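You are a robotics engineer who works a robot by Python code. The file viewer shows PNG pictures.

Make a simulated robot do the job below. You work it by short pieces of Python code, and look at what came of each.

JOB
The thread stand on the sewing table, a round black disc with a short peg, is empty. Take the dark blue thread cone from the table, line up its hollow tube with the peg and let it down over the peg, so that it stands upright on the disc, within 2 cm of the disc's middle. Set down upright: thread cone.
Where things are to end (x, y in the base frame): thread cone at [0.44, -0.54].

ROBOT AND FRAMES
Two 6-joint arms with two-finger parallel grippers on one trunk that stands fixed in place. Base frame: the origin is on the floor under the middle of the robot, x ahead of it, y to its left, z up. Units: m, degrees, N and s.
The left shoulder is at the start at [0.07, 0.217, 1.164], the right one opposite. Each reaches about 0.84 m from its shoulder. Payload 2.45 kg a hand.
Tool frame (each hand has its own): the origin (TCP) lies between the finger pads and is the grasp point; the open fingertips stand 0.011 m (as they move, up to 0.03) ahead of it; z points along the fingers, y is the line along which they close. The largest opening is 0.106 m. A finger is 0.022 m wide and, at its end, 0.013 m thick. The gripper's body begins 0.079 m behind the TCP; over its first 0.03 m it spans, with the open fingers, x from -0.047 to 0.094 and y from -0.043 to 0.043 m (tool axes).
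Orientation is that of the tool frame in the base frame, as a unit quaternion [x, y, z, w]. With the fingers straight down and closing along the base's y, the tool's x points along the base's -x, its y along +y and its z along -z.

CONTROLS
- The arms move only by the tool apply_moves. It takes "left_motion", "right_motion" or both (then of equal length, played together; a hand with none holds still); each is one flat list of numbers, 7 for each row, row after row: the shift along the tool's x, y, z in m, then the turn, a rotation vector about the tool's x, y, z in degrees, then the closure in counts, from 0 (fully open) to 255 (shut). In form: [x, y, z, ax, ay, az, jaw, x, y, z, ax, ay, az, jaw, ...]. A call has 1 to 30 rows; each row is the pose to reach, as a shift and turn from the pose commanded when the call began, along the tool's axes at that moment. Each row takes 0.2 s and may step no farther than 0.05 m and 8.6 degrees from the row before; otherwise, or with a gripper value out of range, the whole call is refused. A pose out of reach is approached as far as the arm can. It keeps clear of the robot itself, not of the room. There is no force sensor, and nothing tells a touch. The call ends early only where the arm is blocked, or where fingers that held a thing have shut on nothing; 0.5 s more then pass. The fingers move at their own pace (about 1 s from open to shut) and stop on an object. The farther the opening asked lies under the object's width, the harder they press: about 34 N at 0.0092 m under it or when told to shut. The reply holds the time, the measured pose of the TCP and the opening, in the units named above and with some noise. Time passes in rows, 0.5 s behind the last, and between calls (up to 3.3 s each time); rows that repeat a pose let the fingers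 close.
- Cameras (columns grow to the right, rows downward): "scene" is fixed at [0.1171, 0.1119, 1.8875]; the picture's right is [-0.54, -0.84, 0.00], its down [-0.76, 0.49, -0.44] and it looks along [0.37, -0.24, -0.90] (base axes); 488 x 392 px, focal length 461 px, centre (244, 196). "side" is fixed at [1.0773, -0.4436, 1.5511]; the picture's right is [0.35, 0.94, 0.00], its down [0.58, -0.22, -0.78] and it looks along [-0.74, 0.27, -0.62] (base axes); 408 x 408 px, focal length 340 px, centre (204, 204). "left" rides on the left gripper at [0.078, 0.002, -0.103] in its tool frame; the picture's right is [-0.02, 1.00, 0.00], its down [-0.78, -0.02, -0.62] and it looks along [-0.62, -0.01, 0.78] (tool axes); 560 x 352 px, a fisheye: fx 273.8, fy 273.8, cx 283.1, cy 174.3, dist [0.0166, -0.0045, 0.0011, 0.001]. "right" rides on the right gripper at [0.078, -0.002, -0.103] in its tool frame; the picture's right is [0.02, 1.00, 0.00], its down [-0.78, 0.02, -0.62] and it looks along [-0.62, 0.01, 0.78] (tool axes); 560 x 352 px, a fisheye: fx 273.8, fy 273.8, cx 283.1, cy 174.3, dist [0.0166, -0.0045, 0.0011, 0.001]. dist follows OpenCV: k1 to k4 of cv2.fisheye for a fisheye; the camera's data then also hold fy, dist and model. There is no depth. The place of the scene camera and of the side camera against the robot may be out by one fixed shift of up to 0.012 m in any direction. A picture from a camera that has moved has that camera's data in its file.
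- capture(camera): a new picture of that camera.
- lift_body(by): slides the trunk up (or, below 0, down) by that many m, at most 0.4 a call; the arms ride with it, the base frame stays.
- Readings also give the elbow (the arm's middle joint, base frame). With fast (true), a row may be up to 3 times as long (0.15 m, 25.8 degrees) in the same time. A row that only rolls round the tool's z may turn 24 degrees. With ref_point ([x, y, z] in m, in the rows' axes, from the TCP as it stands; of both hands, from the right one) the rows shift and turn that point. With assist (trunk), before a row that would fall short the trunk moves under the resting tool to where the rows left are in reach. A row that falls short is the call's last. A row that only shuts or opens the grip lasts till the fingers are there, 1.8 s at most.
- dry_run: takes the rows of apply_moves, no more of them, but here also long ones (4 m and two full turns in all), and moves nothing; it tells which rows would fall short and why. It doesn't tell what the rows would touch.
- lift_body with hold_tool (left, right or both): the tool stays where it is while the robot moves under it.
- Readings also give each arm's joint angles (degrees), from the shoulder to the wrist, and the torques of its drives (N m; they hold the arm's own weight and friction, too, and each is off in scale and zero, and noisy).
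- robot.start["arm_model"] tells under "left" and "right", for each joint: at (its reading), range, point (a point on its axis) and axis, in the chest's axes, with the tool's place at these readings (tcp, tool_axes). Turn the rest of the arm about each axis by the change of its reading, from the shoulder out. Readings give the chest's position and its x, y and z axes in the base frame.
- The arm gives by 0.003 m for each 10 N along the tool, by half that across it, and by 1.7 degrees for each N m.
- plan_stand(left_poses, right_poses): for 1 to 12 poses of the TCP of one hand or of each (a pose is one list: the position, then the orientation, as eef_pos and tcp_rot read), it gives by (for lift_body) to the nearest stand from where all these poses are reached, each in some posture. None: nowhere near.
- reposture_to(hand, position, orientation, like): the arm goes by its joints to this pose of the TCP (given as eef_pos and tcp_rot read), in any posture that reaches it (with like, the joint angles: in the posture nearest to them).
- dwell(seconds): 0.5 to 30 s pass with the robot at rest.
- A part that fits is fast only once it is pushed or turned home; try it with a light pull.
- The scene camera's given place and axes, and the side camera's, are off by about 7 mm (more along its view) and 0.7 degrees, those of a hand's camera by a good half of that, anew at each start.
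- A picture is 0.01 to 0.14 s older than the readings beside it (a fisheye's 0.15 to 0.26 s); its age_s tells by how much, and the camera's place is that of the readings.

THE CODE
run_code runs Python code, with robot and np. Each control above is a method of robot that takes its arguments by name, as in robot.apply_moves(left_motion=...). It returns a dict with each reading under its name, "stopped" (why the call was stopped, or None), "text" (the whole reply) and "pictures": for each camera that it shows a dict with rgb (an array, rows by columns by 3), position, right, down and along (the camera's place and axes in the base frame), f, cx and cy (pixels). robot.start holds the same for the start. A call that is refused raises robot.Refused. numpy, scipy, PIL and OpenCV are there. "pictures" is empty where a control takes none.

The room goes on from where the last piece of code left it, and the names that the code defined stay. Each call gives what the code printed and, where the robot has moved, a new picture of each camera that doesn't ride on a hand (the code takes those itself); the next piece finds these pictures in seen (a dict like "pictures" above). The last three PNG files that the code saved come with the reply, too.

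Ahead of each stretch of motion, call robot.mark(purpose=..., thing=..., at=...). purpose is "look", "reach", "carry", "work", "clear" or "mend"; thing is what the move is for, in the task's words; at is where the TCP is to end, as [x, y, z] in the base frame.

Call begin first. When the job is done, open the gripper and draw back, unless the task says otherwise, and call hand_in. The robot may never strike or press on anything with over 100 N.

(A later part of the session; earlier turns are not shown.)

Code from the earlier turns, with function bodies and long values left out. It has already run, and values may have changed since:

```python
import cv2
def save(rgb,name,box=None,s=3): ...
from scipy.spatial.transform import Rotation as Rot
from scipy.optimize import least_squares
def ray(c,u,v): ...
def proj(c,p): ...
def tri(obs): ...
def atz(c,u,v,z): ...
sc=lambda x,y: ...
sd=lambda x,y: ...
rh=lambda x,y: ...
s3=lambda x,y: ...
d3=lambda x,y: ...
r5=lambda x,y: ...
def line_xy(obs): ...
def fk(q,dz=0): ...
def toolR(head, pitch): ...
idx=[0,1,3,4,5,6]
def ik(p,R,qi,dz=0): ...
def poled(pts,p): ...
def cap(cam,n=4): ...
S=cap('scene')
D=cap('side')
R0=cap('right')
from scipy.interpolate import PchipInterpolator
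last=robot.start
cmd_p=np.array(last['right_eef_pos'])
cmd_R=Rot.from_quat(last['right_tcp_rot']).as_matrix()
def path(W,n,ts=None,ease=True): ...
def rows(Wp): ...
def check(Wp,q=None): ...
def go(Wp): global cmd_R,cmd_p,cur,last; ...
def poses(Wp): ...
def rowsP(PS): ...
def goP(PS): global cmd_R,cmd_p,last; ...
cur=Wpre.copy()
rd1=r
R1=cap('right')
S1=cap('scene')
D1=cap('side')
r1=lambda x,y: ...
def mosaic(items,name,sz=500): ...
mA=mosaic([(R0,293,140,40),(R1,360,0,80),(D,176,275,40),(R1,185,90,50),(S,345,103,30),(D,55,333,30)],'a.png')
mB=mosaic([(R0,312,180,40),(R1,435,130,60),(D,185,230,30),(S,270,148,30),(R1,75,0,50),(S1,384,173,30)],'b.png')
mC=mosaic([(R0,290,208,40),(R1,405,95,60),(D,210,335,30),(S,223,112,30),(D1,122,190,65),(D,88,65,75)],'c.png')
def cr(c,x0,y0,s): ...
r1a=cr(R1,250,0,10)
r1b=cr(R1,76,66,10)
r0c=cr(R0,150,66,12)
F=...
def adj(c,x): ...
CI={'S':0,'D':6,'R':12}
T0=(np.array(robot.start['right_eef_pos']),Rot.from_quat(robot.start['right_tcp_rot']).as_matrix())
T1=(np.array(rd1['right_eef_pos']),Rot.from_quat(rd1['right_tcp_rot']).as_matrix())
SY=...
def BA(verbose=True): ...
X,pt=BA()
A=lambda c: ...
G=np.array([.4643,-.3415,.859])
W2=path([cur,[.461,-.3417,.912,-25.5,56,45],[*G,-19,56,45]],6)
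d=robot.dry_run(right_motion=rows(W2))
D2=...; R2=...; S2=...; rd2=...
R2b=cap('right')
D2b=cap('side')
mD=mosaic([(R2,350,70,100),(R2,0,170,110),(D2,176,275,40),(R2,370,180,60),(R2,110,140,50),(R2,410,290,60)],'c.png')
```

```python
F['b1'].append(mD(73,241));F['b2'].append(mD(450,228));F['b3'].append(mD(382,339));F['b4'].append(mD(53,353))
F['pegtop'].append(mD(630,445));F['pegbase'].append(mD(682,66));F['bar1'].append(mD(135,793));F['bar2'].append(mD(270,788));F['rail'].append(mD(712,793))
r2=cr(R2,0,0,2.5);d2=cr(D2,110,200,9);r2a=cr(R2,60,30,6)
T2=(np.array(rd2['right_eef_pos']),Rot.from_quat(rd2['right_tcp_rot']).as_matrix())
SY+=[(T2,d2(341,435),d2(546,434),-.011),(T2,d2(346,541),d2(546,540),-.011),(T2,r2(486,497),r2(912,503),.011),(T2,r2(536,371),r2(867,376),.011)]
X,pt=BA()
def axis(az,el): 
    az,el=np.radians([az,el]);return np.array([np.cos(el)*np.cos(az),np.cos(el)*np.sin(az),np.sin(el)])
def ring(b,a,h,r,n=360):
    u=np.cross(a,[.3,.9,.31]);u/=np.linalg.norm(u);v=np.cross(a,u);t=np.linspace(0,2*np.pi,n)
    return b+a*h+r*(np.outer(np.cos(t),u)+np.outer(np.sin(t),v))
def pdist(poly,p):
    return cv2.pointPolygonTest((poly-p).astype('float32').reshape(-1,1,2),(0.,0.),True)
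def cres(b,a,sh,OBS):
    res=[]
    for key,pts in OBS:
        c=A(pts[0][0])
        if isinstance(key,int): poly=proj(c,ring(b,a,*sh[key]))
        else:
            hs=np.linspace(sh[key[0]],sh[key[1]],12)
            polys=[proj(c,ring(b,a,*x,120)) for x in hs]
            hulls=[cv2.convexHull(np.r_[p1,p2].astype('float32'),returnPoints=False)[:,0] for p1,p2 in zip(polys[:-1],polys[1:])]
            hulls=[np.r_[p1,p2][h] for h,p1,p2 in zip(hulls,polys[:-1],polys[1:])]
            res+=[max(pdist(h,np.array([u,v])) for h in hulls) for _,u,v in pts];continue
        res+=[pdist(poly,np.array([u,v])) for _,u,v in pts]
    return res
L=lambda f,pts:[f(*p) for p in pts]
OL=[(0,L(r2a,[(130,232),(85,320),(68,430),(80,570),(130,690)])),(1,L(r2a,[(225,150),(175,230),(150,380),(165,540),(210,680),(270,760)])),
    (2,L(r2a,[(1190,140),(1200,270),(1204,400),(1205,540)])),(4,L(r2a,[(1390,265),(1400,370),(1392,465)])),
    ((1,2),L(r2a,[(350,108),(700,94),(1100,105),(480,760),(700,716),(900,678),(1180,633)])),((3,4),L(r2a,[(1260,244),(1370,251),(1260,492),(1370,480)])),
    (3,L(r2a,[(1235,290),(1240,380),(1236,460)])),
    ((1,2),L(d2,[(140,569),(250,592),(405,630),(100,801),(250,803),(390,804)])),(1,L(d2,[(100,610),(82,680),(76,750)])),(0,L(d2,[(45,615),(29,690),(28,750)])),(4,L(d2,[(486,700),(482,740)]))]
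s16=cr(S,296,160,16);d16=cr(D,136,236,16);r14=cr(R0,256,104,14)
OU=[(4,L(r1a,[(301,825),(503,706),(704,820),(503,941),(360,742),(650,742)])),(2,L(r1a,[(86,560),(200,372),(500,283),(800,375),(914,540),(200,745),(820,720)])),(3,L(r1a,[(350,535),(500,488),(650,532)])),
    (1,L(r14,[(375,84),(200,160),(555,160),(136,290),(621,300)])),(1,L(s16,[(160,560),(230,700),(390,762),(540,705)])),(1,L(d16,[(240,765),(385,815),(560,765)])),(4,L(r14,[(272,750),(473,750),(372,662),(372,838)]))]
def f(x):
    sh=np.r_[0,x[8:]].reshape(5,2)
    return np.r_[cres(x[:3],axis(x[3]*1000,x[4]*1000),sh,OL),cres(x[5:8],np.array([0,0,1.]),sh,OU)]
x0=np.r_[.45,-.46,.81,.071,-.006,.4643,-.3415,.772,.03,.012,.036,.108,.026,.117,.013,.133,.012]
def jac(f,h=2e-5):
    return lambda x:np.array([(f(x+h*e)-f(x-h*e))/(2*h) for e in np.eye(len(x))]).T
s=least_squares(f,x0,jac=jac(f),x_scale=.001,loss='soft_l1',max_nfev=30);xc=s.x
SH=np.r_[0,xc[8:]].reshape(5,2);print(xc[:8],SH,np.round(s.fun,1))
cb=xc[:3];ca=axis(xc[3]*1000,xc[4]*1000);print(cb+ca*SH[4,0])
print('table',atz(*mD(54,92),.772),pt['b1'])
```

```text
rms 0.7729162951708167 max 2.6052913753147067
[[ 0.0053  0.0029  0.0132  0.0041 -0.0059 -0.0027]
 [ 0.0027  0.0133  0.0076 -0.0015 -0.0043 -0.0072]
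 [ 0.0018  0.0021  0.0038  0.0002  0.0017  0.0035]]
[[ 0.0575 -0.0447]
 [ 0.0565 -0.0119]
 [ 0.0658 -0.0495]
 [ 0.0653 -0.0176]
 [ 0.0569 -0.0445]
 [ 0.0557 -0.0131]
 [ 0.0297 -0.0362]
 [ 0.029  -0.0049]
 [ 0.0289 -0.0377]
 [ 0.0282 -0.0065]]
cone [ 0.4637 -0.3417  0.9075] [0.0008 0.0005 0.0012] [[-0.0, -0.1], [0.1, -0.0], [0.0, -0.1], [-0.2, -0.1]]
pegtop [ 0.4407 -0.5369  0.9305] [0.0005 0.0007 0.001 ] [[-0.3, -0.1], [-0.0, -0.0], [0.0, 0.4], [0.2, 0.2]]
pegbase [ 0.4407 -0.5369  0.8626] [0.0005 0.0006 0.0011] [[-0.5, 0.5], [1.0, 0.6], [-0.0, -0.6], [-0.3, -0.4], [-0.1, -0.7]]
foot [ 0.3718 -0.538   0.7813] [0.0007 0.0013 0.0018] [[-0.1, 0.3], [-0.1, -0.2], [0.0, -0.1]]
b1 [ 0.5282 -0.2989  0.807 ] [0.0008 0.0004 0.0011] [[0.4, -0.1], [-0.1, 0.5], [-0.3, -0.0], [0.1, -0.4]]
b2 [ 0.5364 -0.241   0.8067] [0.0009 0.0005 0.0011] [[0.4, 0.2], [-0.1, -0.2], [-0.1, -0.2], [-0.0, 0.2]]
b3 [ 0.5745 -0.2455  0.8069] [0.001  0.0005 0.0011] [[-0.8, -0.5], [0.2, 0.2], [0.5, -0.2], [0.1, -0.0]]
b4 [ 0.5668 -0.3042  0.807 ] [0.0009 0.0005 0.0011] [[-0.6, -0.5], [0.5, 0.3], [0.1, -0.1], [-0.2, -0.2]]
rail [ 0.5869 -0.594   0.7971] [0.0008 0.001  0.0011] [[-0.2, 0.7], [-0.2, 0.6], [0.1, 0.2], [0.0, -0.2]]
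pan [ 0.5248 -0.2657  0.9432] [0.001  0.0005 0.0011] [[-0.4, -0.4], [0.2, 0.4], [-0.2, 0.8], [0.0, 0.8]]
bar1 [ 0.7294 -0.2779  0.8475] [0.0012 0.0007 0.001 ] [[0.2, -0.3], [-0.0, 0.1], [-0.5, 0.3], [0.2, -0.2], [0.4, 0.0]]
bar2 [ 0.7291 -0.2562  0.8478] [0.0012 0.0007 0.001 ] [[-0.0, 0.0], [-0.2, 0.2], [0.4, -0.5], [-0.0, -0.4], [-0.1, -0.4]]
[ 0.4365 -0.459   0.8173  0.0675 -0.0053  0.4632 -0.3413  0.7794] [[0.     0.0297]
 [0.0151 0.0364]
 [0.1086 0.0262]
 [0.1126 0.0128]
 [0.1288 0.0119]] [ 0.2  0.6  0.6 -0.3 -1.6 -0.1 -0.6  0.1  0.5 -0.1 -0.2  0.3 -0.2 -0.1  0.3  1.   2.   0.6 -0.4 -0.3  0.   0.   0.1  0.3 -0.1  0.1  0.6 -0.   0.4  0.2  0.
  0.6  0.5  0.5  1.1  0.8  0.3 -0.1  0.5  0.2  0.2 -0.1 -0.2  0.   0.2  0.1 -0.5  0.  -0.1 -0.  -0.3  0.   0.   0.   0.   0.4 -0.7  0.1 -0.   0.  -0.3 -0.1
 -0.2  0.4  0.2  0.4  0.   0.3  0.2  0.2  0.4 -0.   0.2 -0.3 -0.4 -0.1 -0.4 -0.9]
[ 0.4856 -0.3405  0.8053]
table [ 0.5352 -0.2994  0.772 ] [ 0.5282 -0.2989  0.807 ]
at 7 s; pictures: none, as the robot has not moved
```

```python
TA=lambda obs:tri([(A(c),u,v) for c,u,v in obs])
pc=[TA([mB(185,700),mB(1232,195),mB(258,352),mB(775,375)]),TA([s3(878,650),d3(613,614)]),TA([s3(662,740),d3(779,735)]),TA([s3(643,580),d3(787,850)]),TA([s3(893,650),d3(598,627)])]
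for p in pc:print(p)
e1=pc[1][0]-pc[0][0];l1=np.linalg.norm(e1);e1/=l1
e2=pc[3][0]-pc[0][0];e2-=e1*(e1@e2);l2=np.linalg.norm(e2);e2/=l2;e3=np.cross(e1,e2);e3*=-np.sign(e3[2])
PB=np.array([e1,e2,e3]);print(PB,l1,l2,PB@(pt['pan']-pc[0][0]))
PEG=np.array([.4407,-.538]);pole=np.array([.371,-.538]);ZT=.777;ZD=.861;ZP=.9305
def boxd(q,lo,hi):
    d=np.maximum(lo-q,q-hi);return np.linalg.norm(np.maximum(d,0),axis=1)+np.minimum(d.max(1),0)
def cyl(p,c,r,z0,z1):
    return boxd(np.c_[np.linalg.norm(p[:,:2]-c,axis=1),p[:,2]],np.array([-1,z0]),np.array([r,z1]))
def obst(p,r):
    return dict(panel=(boxd((p-pc[0][0])@PB.T,np.array([-.005,-.005,0]),np.array([l1+.005,l2,.032]))-r).min(),pole=(cyl(p,pole,.007,0,1.39)-r).min(),
      peg=(cyl(p,PEG,.006,ZD,ZP)-r).min(),disc=(cyl(p,PEG,.052,ZD-.005,ZD)-r).min(),table=(p[:,2]-ZT-r).min(),rod=(cyl(p,np.array([.547,-.652]),.007,0,1.5)-r).min())
def hand(gap):
    dz=np.interp(gap,[.033,.06,.089,.106],[0,-.002,-.008,-.015]);g=gap/2;Pn=[]
    for s in(-1,1):
        for x in(-.006,0,.006):
            for z in np.linspace(.021,-.03,7):Pn.append([x,s*(g+.0065),z+dz,.0065])
            Pn+=[[x,s*(g+.0125),-.006+dz,.008],[x,s*(g+.013),-.037+dz,.0095]]
            for t in(.33,.66,1):Pn.append([x,s*((g+.013)*(1-t)+.027*t),(-.037+dz)*(1-t)-.085*t,.008])
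    for x in(-.04,-.02,0,.025):
        for y in(-.036,0,.036):
            for z in(-.087,-.105,-.125):Pn.append([x,y,z,.009])
    Pn+=[[.085,0,-.113,.024],[.06,0,-.135,.014],[.04,0,-.145,.014],[0,0,-.15,.036],[0,0,-.18,.04],[0,0,-.217,.058]]
    return np.array(Pn)
def clear(p,R,gap,q=None,dz=0):
    H=hand(gap);P_=H[:,:3]@R.T+p;r=H[:,3]
    if q is not None:
        pts=fk(q,dz)[2];fa=np.r_[np.linspace(pts[4],pts[5],8),[pts[3]]];P_=np.r_[P_,fa];r=np.r_[r,[.05]*8,.065]
    return {k:int(round(v*1000)) for k,v in obst(P_,r).items()}
def graspR(ca,beta,phi):
    # beta: tool pitch once the cone is upright; phi: lean of the hand round the cone's axis toward the robot
    z=np.array([0,0,-1.]);z-=ca*(ca@z);z/=np.linalg.norm(z);x=-ca;R=np.array([x,np.cross(z,x),z]).T
    return Rot.from_rotvec(-ca*np.radians(phi)).as_matrix()@R@Rot.from_euler('y',beta,degrees=True).as_matrix()
hg=.066;zc=.008
for dz in(0,-.1):
 for beta in(0,6,12,18):
  for phi in(0,10,20):
    R=graspR(ca,beta,phi);p=cb+ca*hg-R[:,2]*zc;q,e=ik(p,R,[-30,130,0,110,80,-20,20],dz)
    print('pick',dz,beta,phi,np.round(q),round(e,1),clear(p,R,.09,q,dz))
  for h in(-75,-80,-85,-90):
    R=toolR(h,beta);p=np.r_[PEG,ZD+hg]-R[:,2]*zc;q,e=ik(p,R,[-30,135,0,120,60,-80,140],dz);q2,e2=ik(p+[0,0,.085],R,q,dz)
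    print('   place',h,np.round(q),round(e,1),np.round(q2),round(e2,1),clear(p,R,.07,q,dz))
```

```text
9.  147.    0.  116.   50. -101.  160.] 0.0 {'panel': 30, 'pole': 7, 'peg': 29, 'disc': 46, 'table': 41, 'rod': 116}
   place -85 [-63. 147.   0. 109.  51. -97. 167.] 34.7 [ -49.  147.    0.  114.   54. -100.  159.] 11.1 {'panel': 20, 'pole': 10, 'peg': 29, 'disc': 46, 'table': 41, 'rod': 113}
   place -90 [-62. 147.   0. 107.  55. -96. 166.] 45.6 [ -49.  147.    0.  112.   58. -100.  157.] 22.3 {'panel': 11, 'pole': 14, 'peg': 29, 'disc': 46, 'table': 41, 'rod': 110}
pick 0 6 0 [-51. 147.   0.  99. 124. -37. -46.] 10.0 {'panel': 63, 'pole': 78, 'peg': 56, 'disc': 68, 'table': 22, 'rod': 195}
pick 0 6 10 [-49. 147.   0. 107. 100. -32. -21.] 0.0 {'panel': 61, 'pole': 73, 'peg': 67, 'disc': 70, 'table': 13, 'rod': 213}
pick 0 6 20 [-48. 144.   0. 115.  69. -33.   8.] 0.0 {'panel': 62, 'pole': 73, 'peg': 80, 'disc': 73, 'table': 5, 'rod': 220}
   place -75 [-61. 147.   0. 113.  45. -93. 168.] 3.3 [-42. 137.   0. 122.  40. -99. 152.] 0.0 {'panel': 43, 'pole': 5, 'peg': 29, 'disc': 53, 'table': 54, 'rod': 118}
   place -80 [-60. 147.   0. 112.  49. -93. 166.] 15.0 [-44. 144.   0. 118.  50. -97. 156.] 0.0 {'panel': 31, 'pole': 7, 'peg': 29, 'disc': 53, 'table': 54, 'rod': 115}
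   place -85 [-59. 147.   0. 110.  54. -92. 165.] 26.3 [-45. 147.   0. 115.  57. -95. 156.] 5.4 {'panel': 21, 'pole': 10, 'peg': 29, 'disc': 53, 'table': 54, 'rod': 112}
   place -90 [-59. 147.   0. 108.  58. -91. 164.] 37.0 [-46. 147.   0. 113.  61. -96. 155.] 16.5 {'panel': 12, 'pole': 13, 'peg': 29, 'disc': 53, 'table': 54, 'rod': 109}
pick 0 12 0 [-51. 147.   0. 101. 117. -40. -39.] 27.7 {'panel': 50, 'pole': 92, 'peg': 71, 'disc': 78, 'table': 21, 'rod': 205}
pick 0 12 10 [-49. 147.   0. 108.  96. -35. -17.] 18.0 {'panel': 49, 'pole': 88, 'peg': 80, 'disc': 81, 'table': 13, 'rod': 218}
pick 0 12 20 [-49. 147.   0. 115.  70. -36.  10.] 11.4 {'panel': 45, 'pole': 88, 'peg': 93, 'disc': 79, 'table': 4, 'rod': 220}
   place -75 [-56. 145.   0. 115.  46. -89. 164.] 0.0 [-36. 132.   0. 123.  41. -96. 146.] 0.0 {'panel': 50, 'pole': 5, 'peg': 29, 'disc': 52, 'table': 68, 'rod': 118}
   place -80 [-56. 147.   0. 113.  52. -87. 164.] 6.1 [-39. 141.   0. 119.  51. -93. 151.] 0.0 {'panel': 39, 'pole': 7, 'peg': 29, 'disc': 52, 'table': 68, 'rod': 115}
   place -85 [-56. 147.   0. 111.  56. -87. 163.] 17.2 [-42. 147.   0. 115.  60. -91. 153.] 0.0 {'panel': 30, 'pole': 9, 'peg': 29, 'disc': 52, 'table': 68, 'rod': 112}
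   place -90 [-55. 147.   0. 109.  61. -87. 162.] 27.8 [-42. 147.   0. 113.  64. -91. 152.] 9.9 {'panel': 22, 'pole': 13, 'peg': 29, 'disc': 52, 'table': 68, 'rod': 109}
pick 0 18 0 [-50. 147.   0. 103. 111. -42. -34.] 45.6 {'panel': 28, 'pole': 100, 'peg': 85, 'disc': 85, 'table': 21, 'rod': 215}
pick 0 18 10 [-49. 147.   0. 109.  92. -39. -13.] 36.4 {'panel': 27, 'pole': 103, 'peg': 94, 'disc': 82, 'table': 12, 'rod': 218}
pick 0 18 20 [-49. 147.   0. 115.  70. -40.  10.] 30.2 {'panel': 23, 'pole': 103, 'peg': 106, 'disc': 79, 'table': 4, 'rod': 220}
   place -75 [-50. 140.   0. 117.  45. -85. 158.] 0.0 [-30. 127.   0. 124.  42. -93. 140.] 0.0 {'panel': 64, 'pole': 5, 'peg': 29, 'disc': 51, 'table': 83, 'rod': 118}
   place -80 [-52. 146.   0. 113.  54. -83. 160.] 0.0 [-34. 137.   0. 120.  53. -90. 146.] 0.0 {'panel': 54, 'pole': 6, 'peg': 29, 'disc': 51, 'table': 83, 'rod': 114}
   place -85 [-53. 147.   0. 111.  60. -82. 160.] 7.5 [-37. 143.   0. 116.  61. -87. 148.] 0.0 {'panel': 45, 'pole': 9, 'peg': 29, 'disc': 51, 'table': 83, 'rod': 111}
   place -90 [-52. 147.   0. 109.  64. -82. 159.] 17.8 [-39. 147.   0. 113.  68. -86. 149.] 2.5 {'panel': 38, 'pole': 12, 'peg': 29, 'disc': 51, 'table': 83, 'rod': 109}
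pick -0.1 0 0 [-33. 140.   0. 103. 127. -50. -52.] 0.0 {'panel': 75, 'pole': 64, 'peg': 43, 'disc': 57, 'table': 22, 'rod': 187}
pick -0.1 0 10 [-27. 133.   0. 113. 106. -47. -36.] 0.0 {'panel': 75, 'pole': 60, 'peg': 54, 'disc': 59, 'table': 14, 'rod': 204}
pick -0.1 0 20 [-22. 121.   0. 121.  80. -51. -21.] 0.0 {'panel': 76, 'pole': 59, 'peg': 68, 'disc': 61, 'table': 5, 'rod': 220}
   place -75 [ -44.  138.    0.  121.   38. -104.  154.] 0.0 [ -24.  127.    0.  126.   32. -107.  133.] 0.0 {'panel': 42, 'pole': 5, 'peg': 29, 'disc': 46, 'table': 41, 'rod': 119}
   place -80 [ -46.  145.    0.  117.   49. -101.  157.] 0.0 [ -28.  138.    0.  122.   44. -105.  141.] 0.0 {'panel': 30, 'pole': 7, 'peg': 29, 'disc': 46, 'table': 41, 'rod': 116}
   place -85 [ -47.  147.    0.  115.   54. -101.  157.] 7.9 [ -32.  145.    0.  118.   54. -103.  144.] 0.0 {'panel': 20, 'pole': 10, 'peg': 29, 'disc': 46, 'table': 41, 'rod': 113}
   place -90 [ -47.  147.    0.  112.   58. -101.  156.] 19.1 [ -33.  147.    0.  115.   59. -103.  145.] 7.1 {'panel': 11, 'pole': 14, 'peg': 29, 'disc': 46, 'table': 41, 'rod': 110}
pick -0.1 6 0 [-36. 146.   0. 103. 127. -51. -49.] 0.0 {'panel': 63, 'pole': 78, 'peg': 56, 'disc': 68, 'table': 22, 'rod': 195}
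pick -0.1 6 10 [-31. 142.   0. 112. 107. -46. -32.] 0.0 {'panel': 61, 'pole': 73, 'peg': 67, 'disc': 70, 'table': 13, 'rod': 213}
pick -0.1 6 20 [-27. 135.   0. 121.  84. -47. -14.] 0.0 {'panel': 62, 'pole': 73, 'peg': 80, 'disc': 73, 'table': 5, 'rod': 220}
   place -75 [ -38.  135.    0.  123.   39. -100.  149.] 0.0 [ -19.  125.    0.  127.   36. -104.  129.] 0.0 {'panel': 43, 'pole': 5, 'peg': 29, 'disc': 53, 'table': 54, 'rod': 118}
   place -80 [-41. 143.   0. 119.  50. -97. 153.] 0.0 [ -24.  136.    0.  123.   48. -101.  137.] 0.0 {'panel': 31, 'pole': 7, 'peg': 29, 'disc': 53, 'table': 54, 'rod': 115}
   place -85 [-43. 147.   0. 116.  58. -96. 154.] 2.7 [-27. 144.   0. 119.  57. -99. 141.] 0.0 {'panel': 21, 'pole': 10, 'peg': 29, 'disc': 53, 'table': 54, 'rod': 112}
   place -90 [-43. 147.   0. 113.  61. -96. 153.] 13.8 [-30. 147.   0. 115.  63. -99. 142.] 4.8 {'panel': 12, 'pole': 13, 'peg': 29, 'disc': 53, 'table': 54, 'rod': 109}
pick -0.1 12 0 [-36. 147.   0. 104. 122. -52. -45.] 16.1 {'panel': 50, 'pole': 92, 'peg': 71, 'disc': 78, 'table': 21, 'rod': 205}
pick -0.1 12 10 [-33. 147.   0. 112. 107. -47. -28.] 5.7 {'panel': 49, 'pole': 88, 'peg': 80, 'disc': 81, 'table': 13, 'rod': 218}
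pick -0.1 12 20 [-31. 146.   0. 120.  88. -45.  -9.] 0.0 {'panel': 45, 'pole': 88, 'peg': 93, 'disc': 79, 'table': 4, 'rod': 220}
   place -75 [-32. 130.   0. 124.  40. -97. 143.] 0.0 [ -14.  123.    0.  126.   40. -101.  125.] 0.0 {'panel': 50, 'pole': 5, 'peg': 29, 'disc': 52, 'table': 68, 'rod': 118}
   place -80 [-36. 139.   0. 120.  51. -94. 148.] 0.0 [-19. 135.   0. 123.  52. -97. 133.] 0.0 {'panel': 39, 'pole': 7, 'peg': 29, 'disc': 52, 'table': 68, 'rod': 115}
   place -85 [-39. 146.   0. 116.  60. -92. 151.] 0.0 [-23. 142.   0. 119.  61. -95. 137.] 0.0 {'panel': 30, 'pole': 9, 'peg': 29, 'disc': 52, 'table': 68, 'rod': 112}
   place -90 [-40. 147.   0. 113.  65. -92. 150.] 7.7 [-26. 147.   0. 115.  68. -94. 139.] 1.6 {'panel': 22, 'pole': 13, 'peg': 29, 'disc': 52, 'table': 68, 'rod': 109}
pick -0.1 18 0 [-35. 147.   0. 106. 117. -54. -40.] 33.6 {'panel': 28, 'pole': 106, 'peg': 85, 'disc': 85, 'table': 21, 'rod': 215}
pick -0.1 18 10 [-33. 147.   0. 113. 103. -50. -25.] 23.7 {'panel': 27, 'pole': 103, 'peg': 94, 'disc': 82, 'table': 12, 'rod': 218}
pick -0.1 18 20 [-32. 147.   0. 120.  86. -48.  -6.] 16.1 {'panel': 23, 'pole': 103, 'peg': 106, 'disc': 79, 'table': 4, 'rod': 220}
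   place -75 [-27. 125.   0. 124.  42. -94. 136.] 0.0 [ -9. 121.   0. 126.  45. -98. 120.] 0.0 {'panel': 64, 'pole': 5, 'peg': 29, 'disc': 51, 'table': 83, 'rod': 118}
   place -80 [-31. 135.   0. 121.  53. -91. 143.] 0.0 [-15. 133.   0. 122.  56. -94. 128.] 0.0 {'panel': 54, 'pole': 6, 'peg': 29, 'disc': 51, 'table': 83, 'rod': 114}
   place -85 [-34. 142.   0. 117.  62. -88. 146.] 0.0 [-19. 141.   0. 118.  64. -92. 133.] 0.0 {'panel': 45, 'pole': 9, 'peg': 29, 'disc': 51, 'table': 83, 'rod': 111}
   place -90 [-37. 147.   0. 113.  69. -87. 147.] 0.8 [-23. 146.   0. 114.  71. -91. 135.] 0.0 {'panel': 38, 'pole': 12, 'peg': 29, 'disc': 51, 'table': 83, 'rod': 109}
at 7 s; pictures: none, as the robot has not moved
```

```python
for p in pc:print(p)
print(PB,l1,l2,PB@(pt['pan']-pc[0][0]))
for dz in(-.16,-.22):
 for beta in(10,14):
  for phi in(10,15):
    R=graspR(ca,beta,phi);p=cb+ca*hg-R[:,2]*zc;q,e=ik(p,R,[-30,130,0,110,80,-20,20],dz)
    print('pick',dz,beta,phi,np.round(q),round(e,1),clear(p,R,.09,q,dz))
  for h in(-80,-85,-90):
    R=toolR(h,beta);p=np.r_[PEG,ZD+hg]-R[:,2]*zc;q,e=ik(p,R,[-30,135,0,120,60,-80,140],dz);q2,e2=ik(p+[0,0,.085],R,q,dz)
    print('   place',h,np.round(q),round(e,1),np.round(q2),round(e2,1),clear(p,R,.07,q,dz))
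```

```text
(array([ 0.5301, -0.2528,  0.9621]), [np.float64(0.0017), np.float64(0.0011), np.float64(0.0013), np.float64(0.0007)])
(array([ 0.3993, -0.1925,  0.961 ]), [np.float64(0.0001), np.float64(0.0001)])
(array([ 0.4706, -0.0457,  0.8238]), [np.float64(0.0002), np.float64(0.0002)])
(array([ 0.6007, -0.1055,  0.827 ]), [np.float64(0.0004), np.float64(0.0004)])
(array([ 0.3974, -0.2062,  0.948 ]), [np.float64(0.0003), np.float64(0.0003)])
[[-0.9083  0.4182 -0.0074]
 [ 0.3266  0.6979 -0.6374]
 [-0.2614 -0.5814 -0.7705]] 0.14402868554020987 0.21197985551835272 [-0.0004  0.0013  0.0234]
pick -0.16 10 10 [-24. 147.   0. 112. 115. -53. -36.] 0.0 {'panel': 54, 'pole': 83, 'peg': 76, 'disc': 78, 'table': 13, 'rod': 218}
pick -0.16 10 15 [-21. 144.   0. 117. 105. -52. -28.] 0.0 {'panel': 54, 'pole': 82, 'peg': 82, 'disc': 79, 'table': 9, 'rod': 219}
   place -80 [-25. 136.   0. 123.  50. -98. 139.] 0.0 [-11. 136.   0. 122.  54. -98. 125.] 0.0 {'panel': 36, 'pole': 7, 'peg': 29, 'disc': 52, 'table': 63, 'rod': 115}
   place -85 [-29. 143.   0. 119.  59. -96. 142.] 0.0 [-15. 144.   0. 118.  62. -96. 129.] 0.0 {'panel': 26, 'pole': 9, 'peg': 29, 'disc': 52, 'table': 63, 'rod': 112}
   place -90 [-31. 147.   0. 115.  65. -95. 143.] 3.7 [-18. 147.   0. 115.  67. -96. 131.] 4.3 {'panel': 18, 'pole': 13, 'peg': 29, 'disc': 52, 'table': 63, 'rod': 109}
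pick -0.16 14 10 [-24. 147.   0. 113. 112. -54. -34.] 10.6 {'panel': 42, 'pole': 93, 'peg': 85, 'disc': 81, 'table': 12, 'rod': 218}
pick -0.16 14 15 [-23. 147.   0. 117. 105. -52. -26.] 6.0 {'panel': 40, 'pole': 92, 'peg': 91, 'disc': 80, 'table': 8, 'rod': 219}
   place -80 [-22. 134.   0. 123.  52. -96. 136.] 0.0 [ -9. 136.   0. 121.  57. -95. 123.] 0.0 {'panel': 44, 'pole': 7, 'peg': 29, 'disc': 52, 'table': 73, 'rod': 115}
   place -85 [-26. 142.   0. 119.  61. -93. 140.] 0.0 [-13. 143.   0. 118.  65. -94. 127.] 0.0 {'panel': 34, 'pole': 9, 'peg': 29, 'disc': 52, 'table': 73, 'rod': 112}
   place -90 [-29. 147.   0. 115.  68. -92. 141.] 0.7 [-16. 147.   0. 114.  70. -94. 128.] 3.2 {'panel': 27, 'pole': 12, 'peg': 29, 'disc': 52, 'table': 73, 'rod': 109}
pick -0.22 10 10 [-15. 147.   0. 111. 121. -60. -43.] 3.1 {'panel': 54, 'pole': 83, 'peg': 76, 'disc': 78, 'table': 13, 'rod': 218}
pick -0.22 10 15 [-13. 146.   0. 115. 114. -57. -37.] 0.0 {'panel': 54, 'pole': 82, 'peg': 82, 'disc': 79, 'table': 9, 'rod': 219}
   place -80 [-15. 135.   0. 123.  52. -98. 129.] 0.0 [ -4. 141.   0. 119.  59. -94. 118.] 0.0 {'panel': 36, 'pole': 7, 'peg': 29, 'disc': 52, 'table': 63, 'rod': 115}
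   place -85 [-19. 143.   0. 119.  61. -96. 133.] 0.0 [ -8. 147.   0. 116.  66. -94. 121.] 0.0 {'panel': 26, 'pole': 9, 'peg': 29, 'disc': 52, 'table': 63, 'rod': 112}
   place -90 [-22. 147.   0. 115.  67. -96. 135.] 3.0 [-10. 147.   0. 113.  67. -97. 121.] 11.3 {'panel': 18, 'pole': 13, 'peg': 29, 'disc': 52, 'table': 63, 'rod': 109}
pick -0.22 14 10 [-15. 147.   0. 112. 117. -61. -41.] 14.5 {'panel': 42, 'pole': 93, 'peg': 85, 'disc': 81, 'table': 12, 'rod': 218}
pick -0.22 14 15 [-14. 147.   0. 116. 112. -59. -34.] 9.5 {'panel': 40, 'pole': 92, 'peg': 91, 'disc': 80, 'table': 8, 'rod': 219}
   place -80 [-12. 135.   0. 122.  55. -96. 126.] 0.0 [ -2. 142.   0. 118.  64. -92. 115.] 0.0 {'panel': 44, 'pole': 7, 'peg': 29, 'disc': 52, 'table': 73, 'rod': 115}
   place -85 [-16. 142.   0. 118.  63. -94. 130.] 0.0 [ -7. 147.   0. 114.  70. -92. 118.] 0.6 {'panel': 34, 'pole': 9, 'peg': 29, 'disc': 52, 'table': 73, 'rod': 112}
   place -90 [-20. 147.   0. 114.  70. -94. 132.] 1.3 [ -8. 147.   0. 112.  71. -94. 119.] 11.6 {'panel': 27, 'pole': 12, 'peg': 29, 'disc': 52, 'table': 73, 'rod': 109}
at 7 s; pictures: none, as the robot has not moved
```

```python
from scipy.interpolate import CubicSpline
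from scipy.spatial.transform import Slerp
def ease(n):
    s=np.arange(1,n+1)/n;return 0.4*s+0.6*(3*s**2-2*s**3)
def coned(p,R,gap,b,a):
    H=hand(gap);Q=H[:,:3]@R.T+p-b;h=Q@a;rr=np.linalg.norm(Q-np.outer(h,a),axis=1)
    poly=np.r_[SH,SH[::-1]*[1,-1]]*1000
    return round(min(-pdist(poly,np.array([x,y])*1000)-r*1000 for x,y,r in zip(h,rr,H[:,3])),1)
jgap=lambda j:np.interp(j,[0,45,175,255],[.106,.089,.033,0])
def checkP(PS,dz,q=None,cone=None,held=None):
    q=np.array(last['right_joint angles']) if q is None else q;pp,pR=cmd_p,cmd_R
    for p,R,j in PS:
        q,e=ik(p,R,q,dz);g=jgap(j) if held is None else max(jgap(j),.064)
        s=f"{p} st {np.linalg.norm(p-pp)*1000:.0f} {np.degrees(Rot.from_matrix(pR.T@R).magnitude()):.1f} q {np.round(q).astype(int)[idx]} e {e:.1f} {list(clear(p,R,g,q,dz).values())}"
        if cone is not None: s+=f' cone {coned(p,R,g,*cone)}'
        if held is not None:
            Cp=np.concatenate([ring(p+R@held[0],R@held[1],*x,36) for x in np.r_[SH,np.linspace(SH[1],SH[2],5)]]);s+=' held '+str([int(v*1000) for v in obst(Cp,0).values()])
        print(s);pp,pR=p,R
    return q
hg=.068;zc=.008;beta=7;phi=14
Rg=graspR(ca,beta,phi);pg=cb+ca*hg-Rg[:,2]*zc;ppre=pg-Rg[:,2]*.10;print(pg,ppre)
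n=15;s=ease(n)
pos=PchipInterpolator([0,.3,1],[cmd_p,cmd_p+[-.004,-.004,.036],ppre])(s)
sr=PchipInterpolator([0,.15,1],[0,.1,1])(s)
Rs=Slerp([0,1],Rot.from_matrix([cmd_R,Rg]))(sr).as_matrix()
PS=list(zip(pos,Rs,np.interp(s,[0,.25,.9,1],[175,175,35,35])))
q=checkP(PS,0,cone=(cb,ca))
print(robot.dry_run(right_motion=rowsP(PS))['text'])
```

```text
[ 0.4613 -0.3942  0.8185] [ 0.4472 -0.3655  0.9133]
[ 0.4639 -0.3418  0.8641] st 5 1.9 q [-37 130 130  37 -40 114] e 0.0 [43, 105, 155, 110, 59, 279] cone 2.5
[ 0.4633 -0.3423  0.8713] st 7 2.9 q [-35 128 130  41 -40 106] e 0.0 [44, 106, 154, 110, 66, 279] cone 9.4
[ 0.4625 -0.3431  0.8798] st 9 3.9 q [-32 126 130  46 -41  96] e 0.0 [47, 106, 154, 111, 74, 278] cone 17.8
[ 0.4616 -0.3441  0.8882] st 8 5.1 q [-29 124 130  52 -42  84] e 0.0 [50, 107, 153, 111, 81, 277] cone 26.2
[ 0.4605 -0.3453  0.8944] st 6 5.9 q [-27 123 130  57 -42  74] e 0.0 [52, 108, 149, 109, 86, 275] cone 32.8
[ 0.4592 -0.3468  0.8982] st 4 6.7 q [-26 124 129  63 -42  63] e 0.0 [51, 107, 144, 105, 89, 270] cone 37.5
[ 0.4578 -0.3486  0.9018] st 4 7.4 q [-26 126 128  69 -42  52] e 0.0 [51, 107, 139, 101, 91, 266] cone 42.5
[ 0.4563 -0.3507  0.9049] st 4 8.0 q [-25 128 127  74 -41  41] e 0.0 [52, 107, 135, 99, 93, 260] cone 47.8
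[ 0.4548 -0.353   0.9076] st 4 8.4 q [-26 132 125  80 -40  30] e 0.0 [54, 109, 132, 98, 95, 255] cone 54.0
[ 0.4532 -0.3554  0.9098] st 4 8.5 q [-26 135 124  86 -40  20] e 0.0 [54, 111, 132, 99, 97, 251] cone 59.9
[ 0.4517 -0.3578  0.9113] st 3 8.4 q [-27 138 123  90 -40  10] e 0.0 [55, 112, 133, 101, 99, 249] cone 65.2
[ 0.4503 -0.3602  0.9124] st 3 8.0 q [-28 141 122  94 -40   1] e 0.0 [57, 106, 135, 104, 101, 247] cone 69.2
[ 0.449  -0.3623  0.913 ] st 3 7.2 q [-29 144 121  97 -40  -7] e 0.0 [58, 102, 138, 107, 103, 248] cone 72.3
[ 0.4479 -0.3641  0.9132] st 2 6.0 q [-30 146 121  98 -41 -13] e 0.0 [60, 101, 140, 109, 104, 250] cone 72.9
[ 0.4472 -0.3655  0.9133] st 2 4.4 q [-30 147 120  99 -41 -17] e 0.4 [61, 101, 142, 110, 105, 251] cone 73.1
every row is in reach
at 7 s; pictures: scene, side
```

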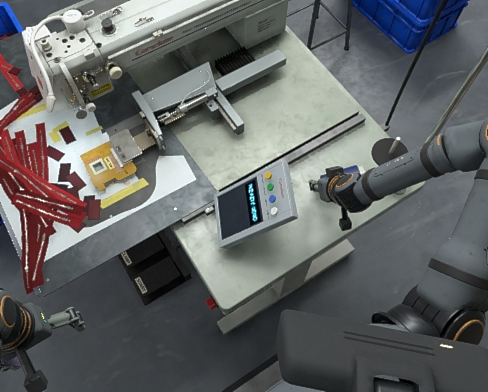

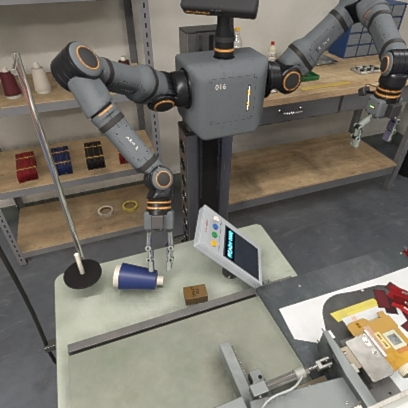

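```python
ppre=np.array([.449,-.382,.905])
n=16;s=ease(n)
pos=PchipInterpolator([0,.3,1],[cmd_p,cmd_p+[-.005,-.004,.034],ppre])(s)
sr=PchipInterpolator([0,.15,1],[0,.1,1])(s)
Rs=Slerp([0,1],Rot.from_matrix([cmd_R,Rg]))(np.clip(sr,0,1)).as_matrix()
PS=list(zip(pos,Rs,np.interp(s,[0,.25,.9,1],[175,175,30,30])))
q=checkP(PS[::3],0,cone=(cb,ca))
d=robot.dry_run(right_motion=rowsP(PS))['text'];print(d)
def caps():
    a,b,c=cap('right'),cap('scene'),cap('side');a['id']='R';b['id']='S';c['id']='D';return a,b,c
if 'every row' in d:
    robot.mark(purpose='mend',thing='thread cone',at=pg.tolist())
    rd3=goP(PS);R3,S3,D3=caps()
    save(R3['rgb'],'a.png',None,2.5);save(D3['rgb'],'c.png',(60,170,220,320),7)
```

```text
[ 0.4638 -0.3416  0.8636] st 5 1.8 q [-37 131 130  36 -40 115] e 0.0 [43, 106, 155, 110, 59, 279] cone 2.0
[ 0.461  -0.3435  0.8852] st 22 10.7 q [-30 124 130  50 -42  88] e 0.0 [49, 107, 153, 111, 78, 278] cone 23.4
[ 0.4574 -0.3486  0.8966] st 13 18.1 q [-26 124 128  65 -42  57] e 0.0 [52, 106, 140, 101, 86, 267] cone 36.6
[ 0.4538 -0.3591  0.9021] st 12 22.8 q [-27 131 124  80 -41  26] e 0.0 [54, 105, 126, 91, 89, 248] cone 49.6
[ 0.4508 -0.3722  0.9046] st 14 23.1 q [-29 138 121  92 -42  -2] e 0.0 [61, 94, 125, 91, 94, 235] cone 60.1
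[ 0.449 -0.382  0.905] st 10 16.1 q [-31 142 119  96 -43 -18] e 0.0 [70, 85, 127, 94, 97, 234] cone 60.4
every row is in reach
stopped None t 10.7 pos [0.4475, -0.3847, 0.9061] err mm [-1.5 -2.7  1.1] rot err [-0.0307 -0.0413 -0.114 ] gap 0.0936
[-29.8, 140.5, 0.0, 119.4, 94.4, -44.5, -18.1] [12.17, 8.15, 0.06, -4.2, -0.36, -0.2, 0.09] [0.0033, -0.0008, 1.1636]
at 11 s; pictures: scene, side, a.png, c.png
```

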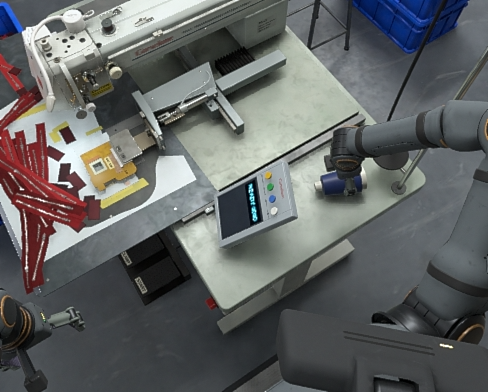

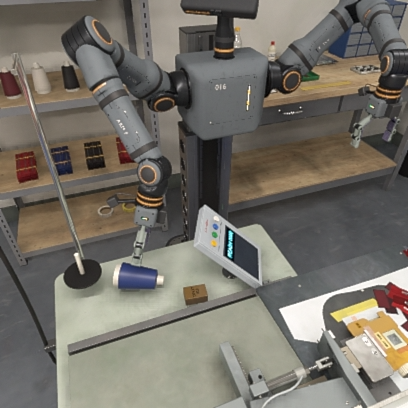

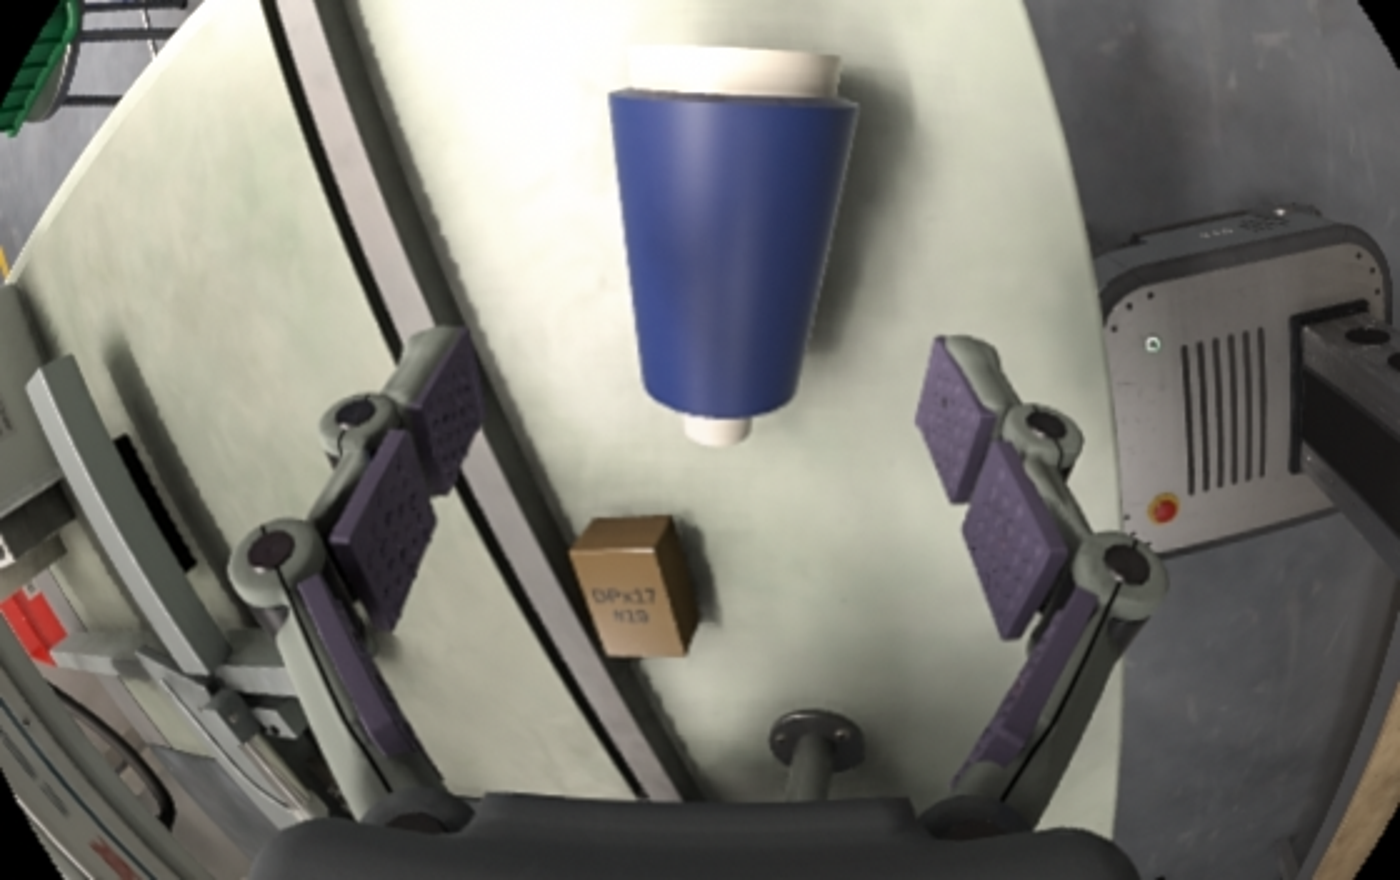

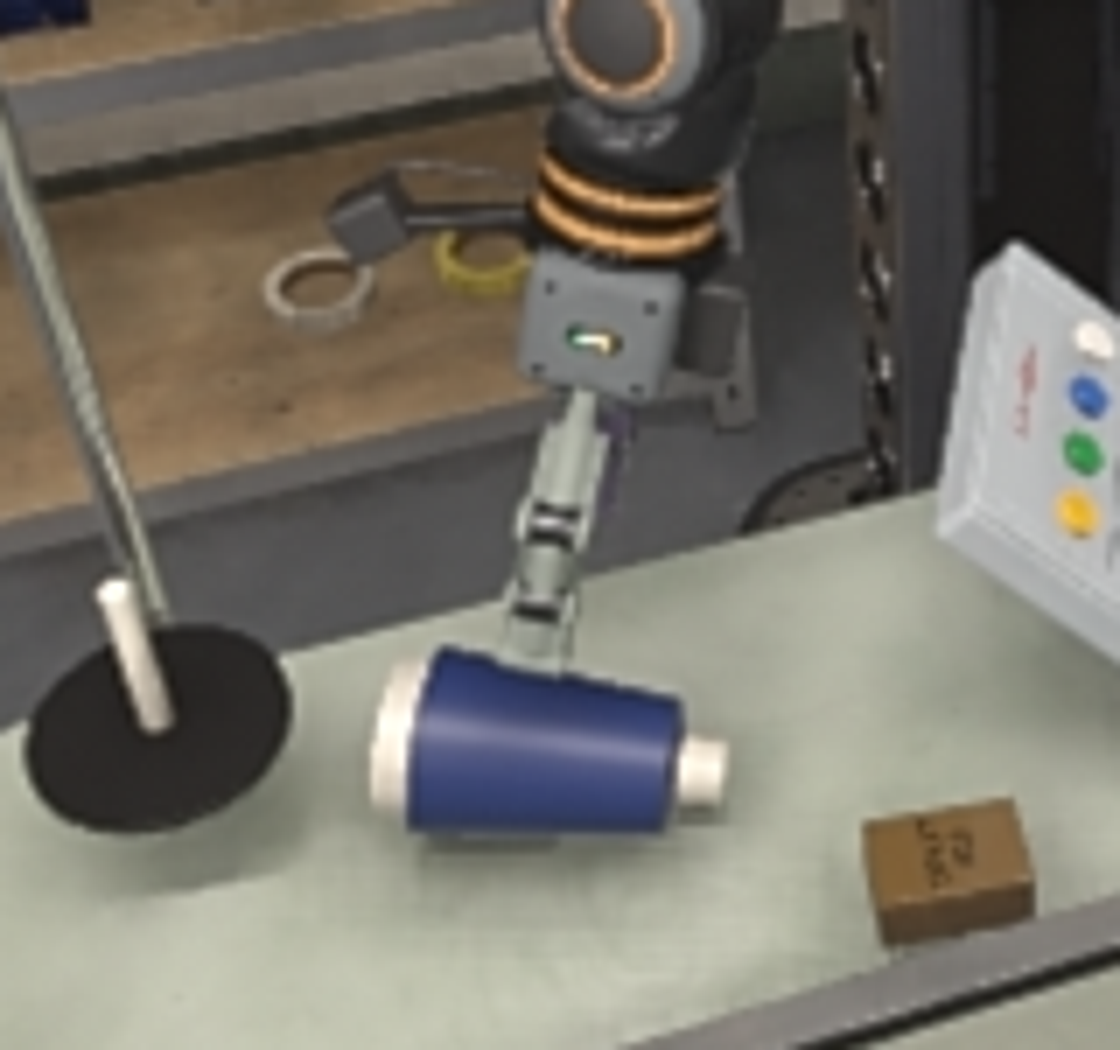

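```python
save(R3['rgb'],'a.png',(220,10,370,190),6)
save(S3['rgb'],'b.png',(305,155,375,205),14)
mE=mosaic([(R3,220,200,70),(R3,0,130,50)],'c.png')
r3=cr(R3,0,0,2.5)
T3=(np.array(rd3['right_eef_pos']),Rot.from_quat(rd3['right_tcp_rot']).as_matrix())
for c,T in((R0,T0),(R1,T1),(R2,T2),(R3,T3)):
    print(T[1].T@(c['position']-T[0]),T[1].T@c['along'],T[1].T@c['right'])
```

```text
[ 0.0767 -0.0023 -0.1035] [-0.6215  0.0139  0.7832] [0.023  0.9997 0.0006]
[ 0.0786 -0.0022 -0.1022] [-0.6196  0.0131  0.7848] [0.0215 0.9998 0.0003]
[ 0.0774 -0.0021 -0.1045] [-0.6204  0.0149  0.7842] [ 0.0218  0.9998 -0.0017]
[ 0.0768 -0.0016 -0.1039] [-0.6229  0.0141  0.7822] [0.0229 0.9998 0.0003]
at 11 s; pictures: a.png, b.png, c.png
```

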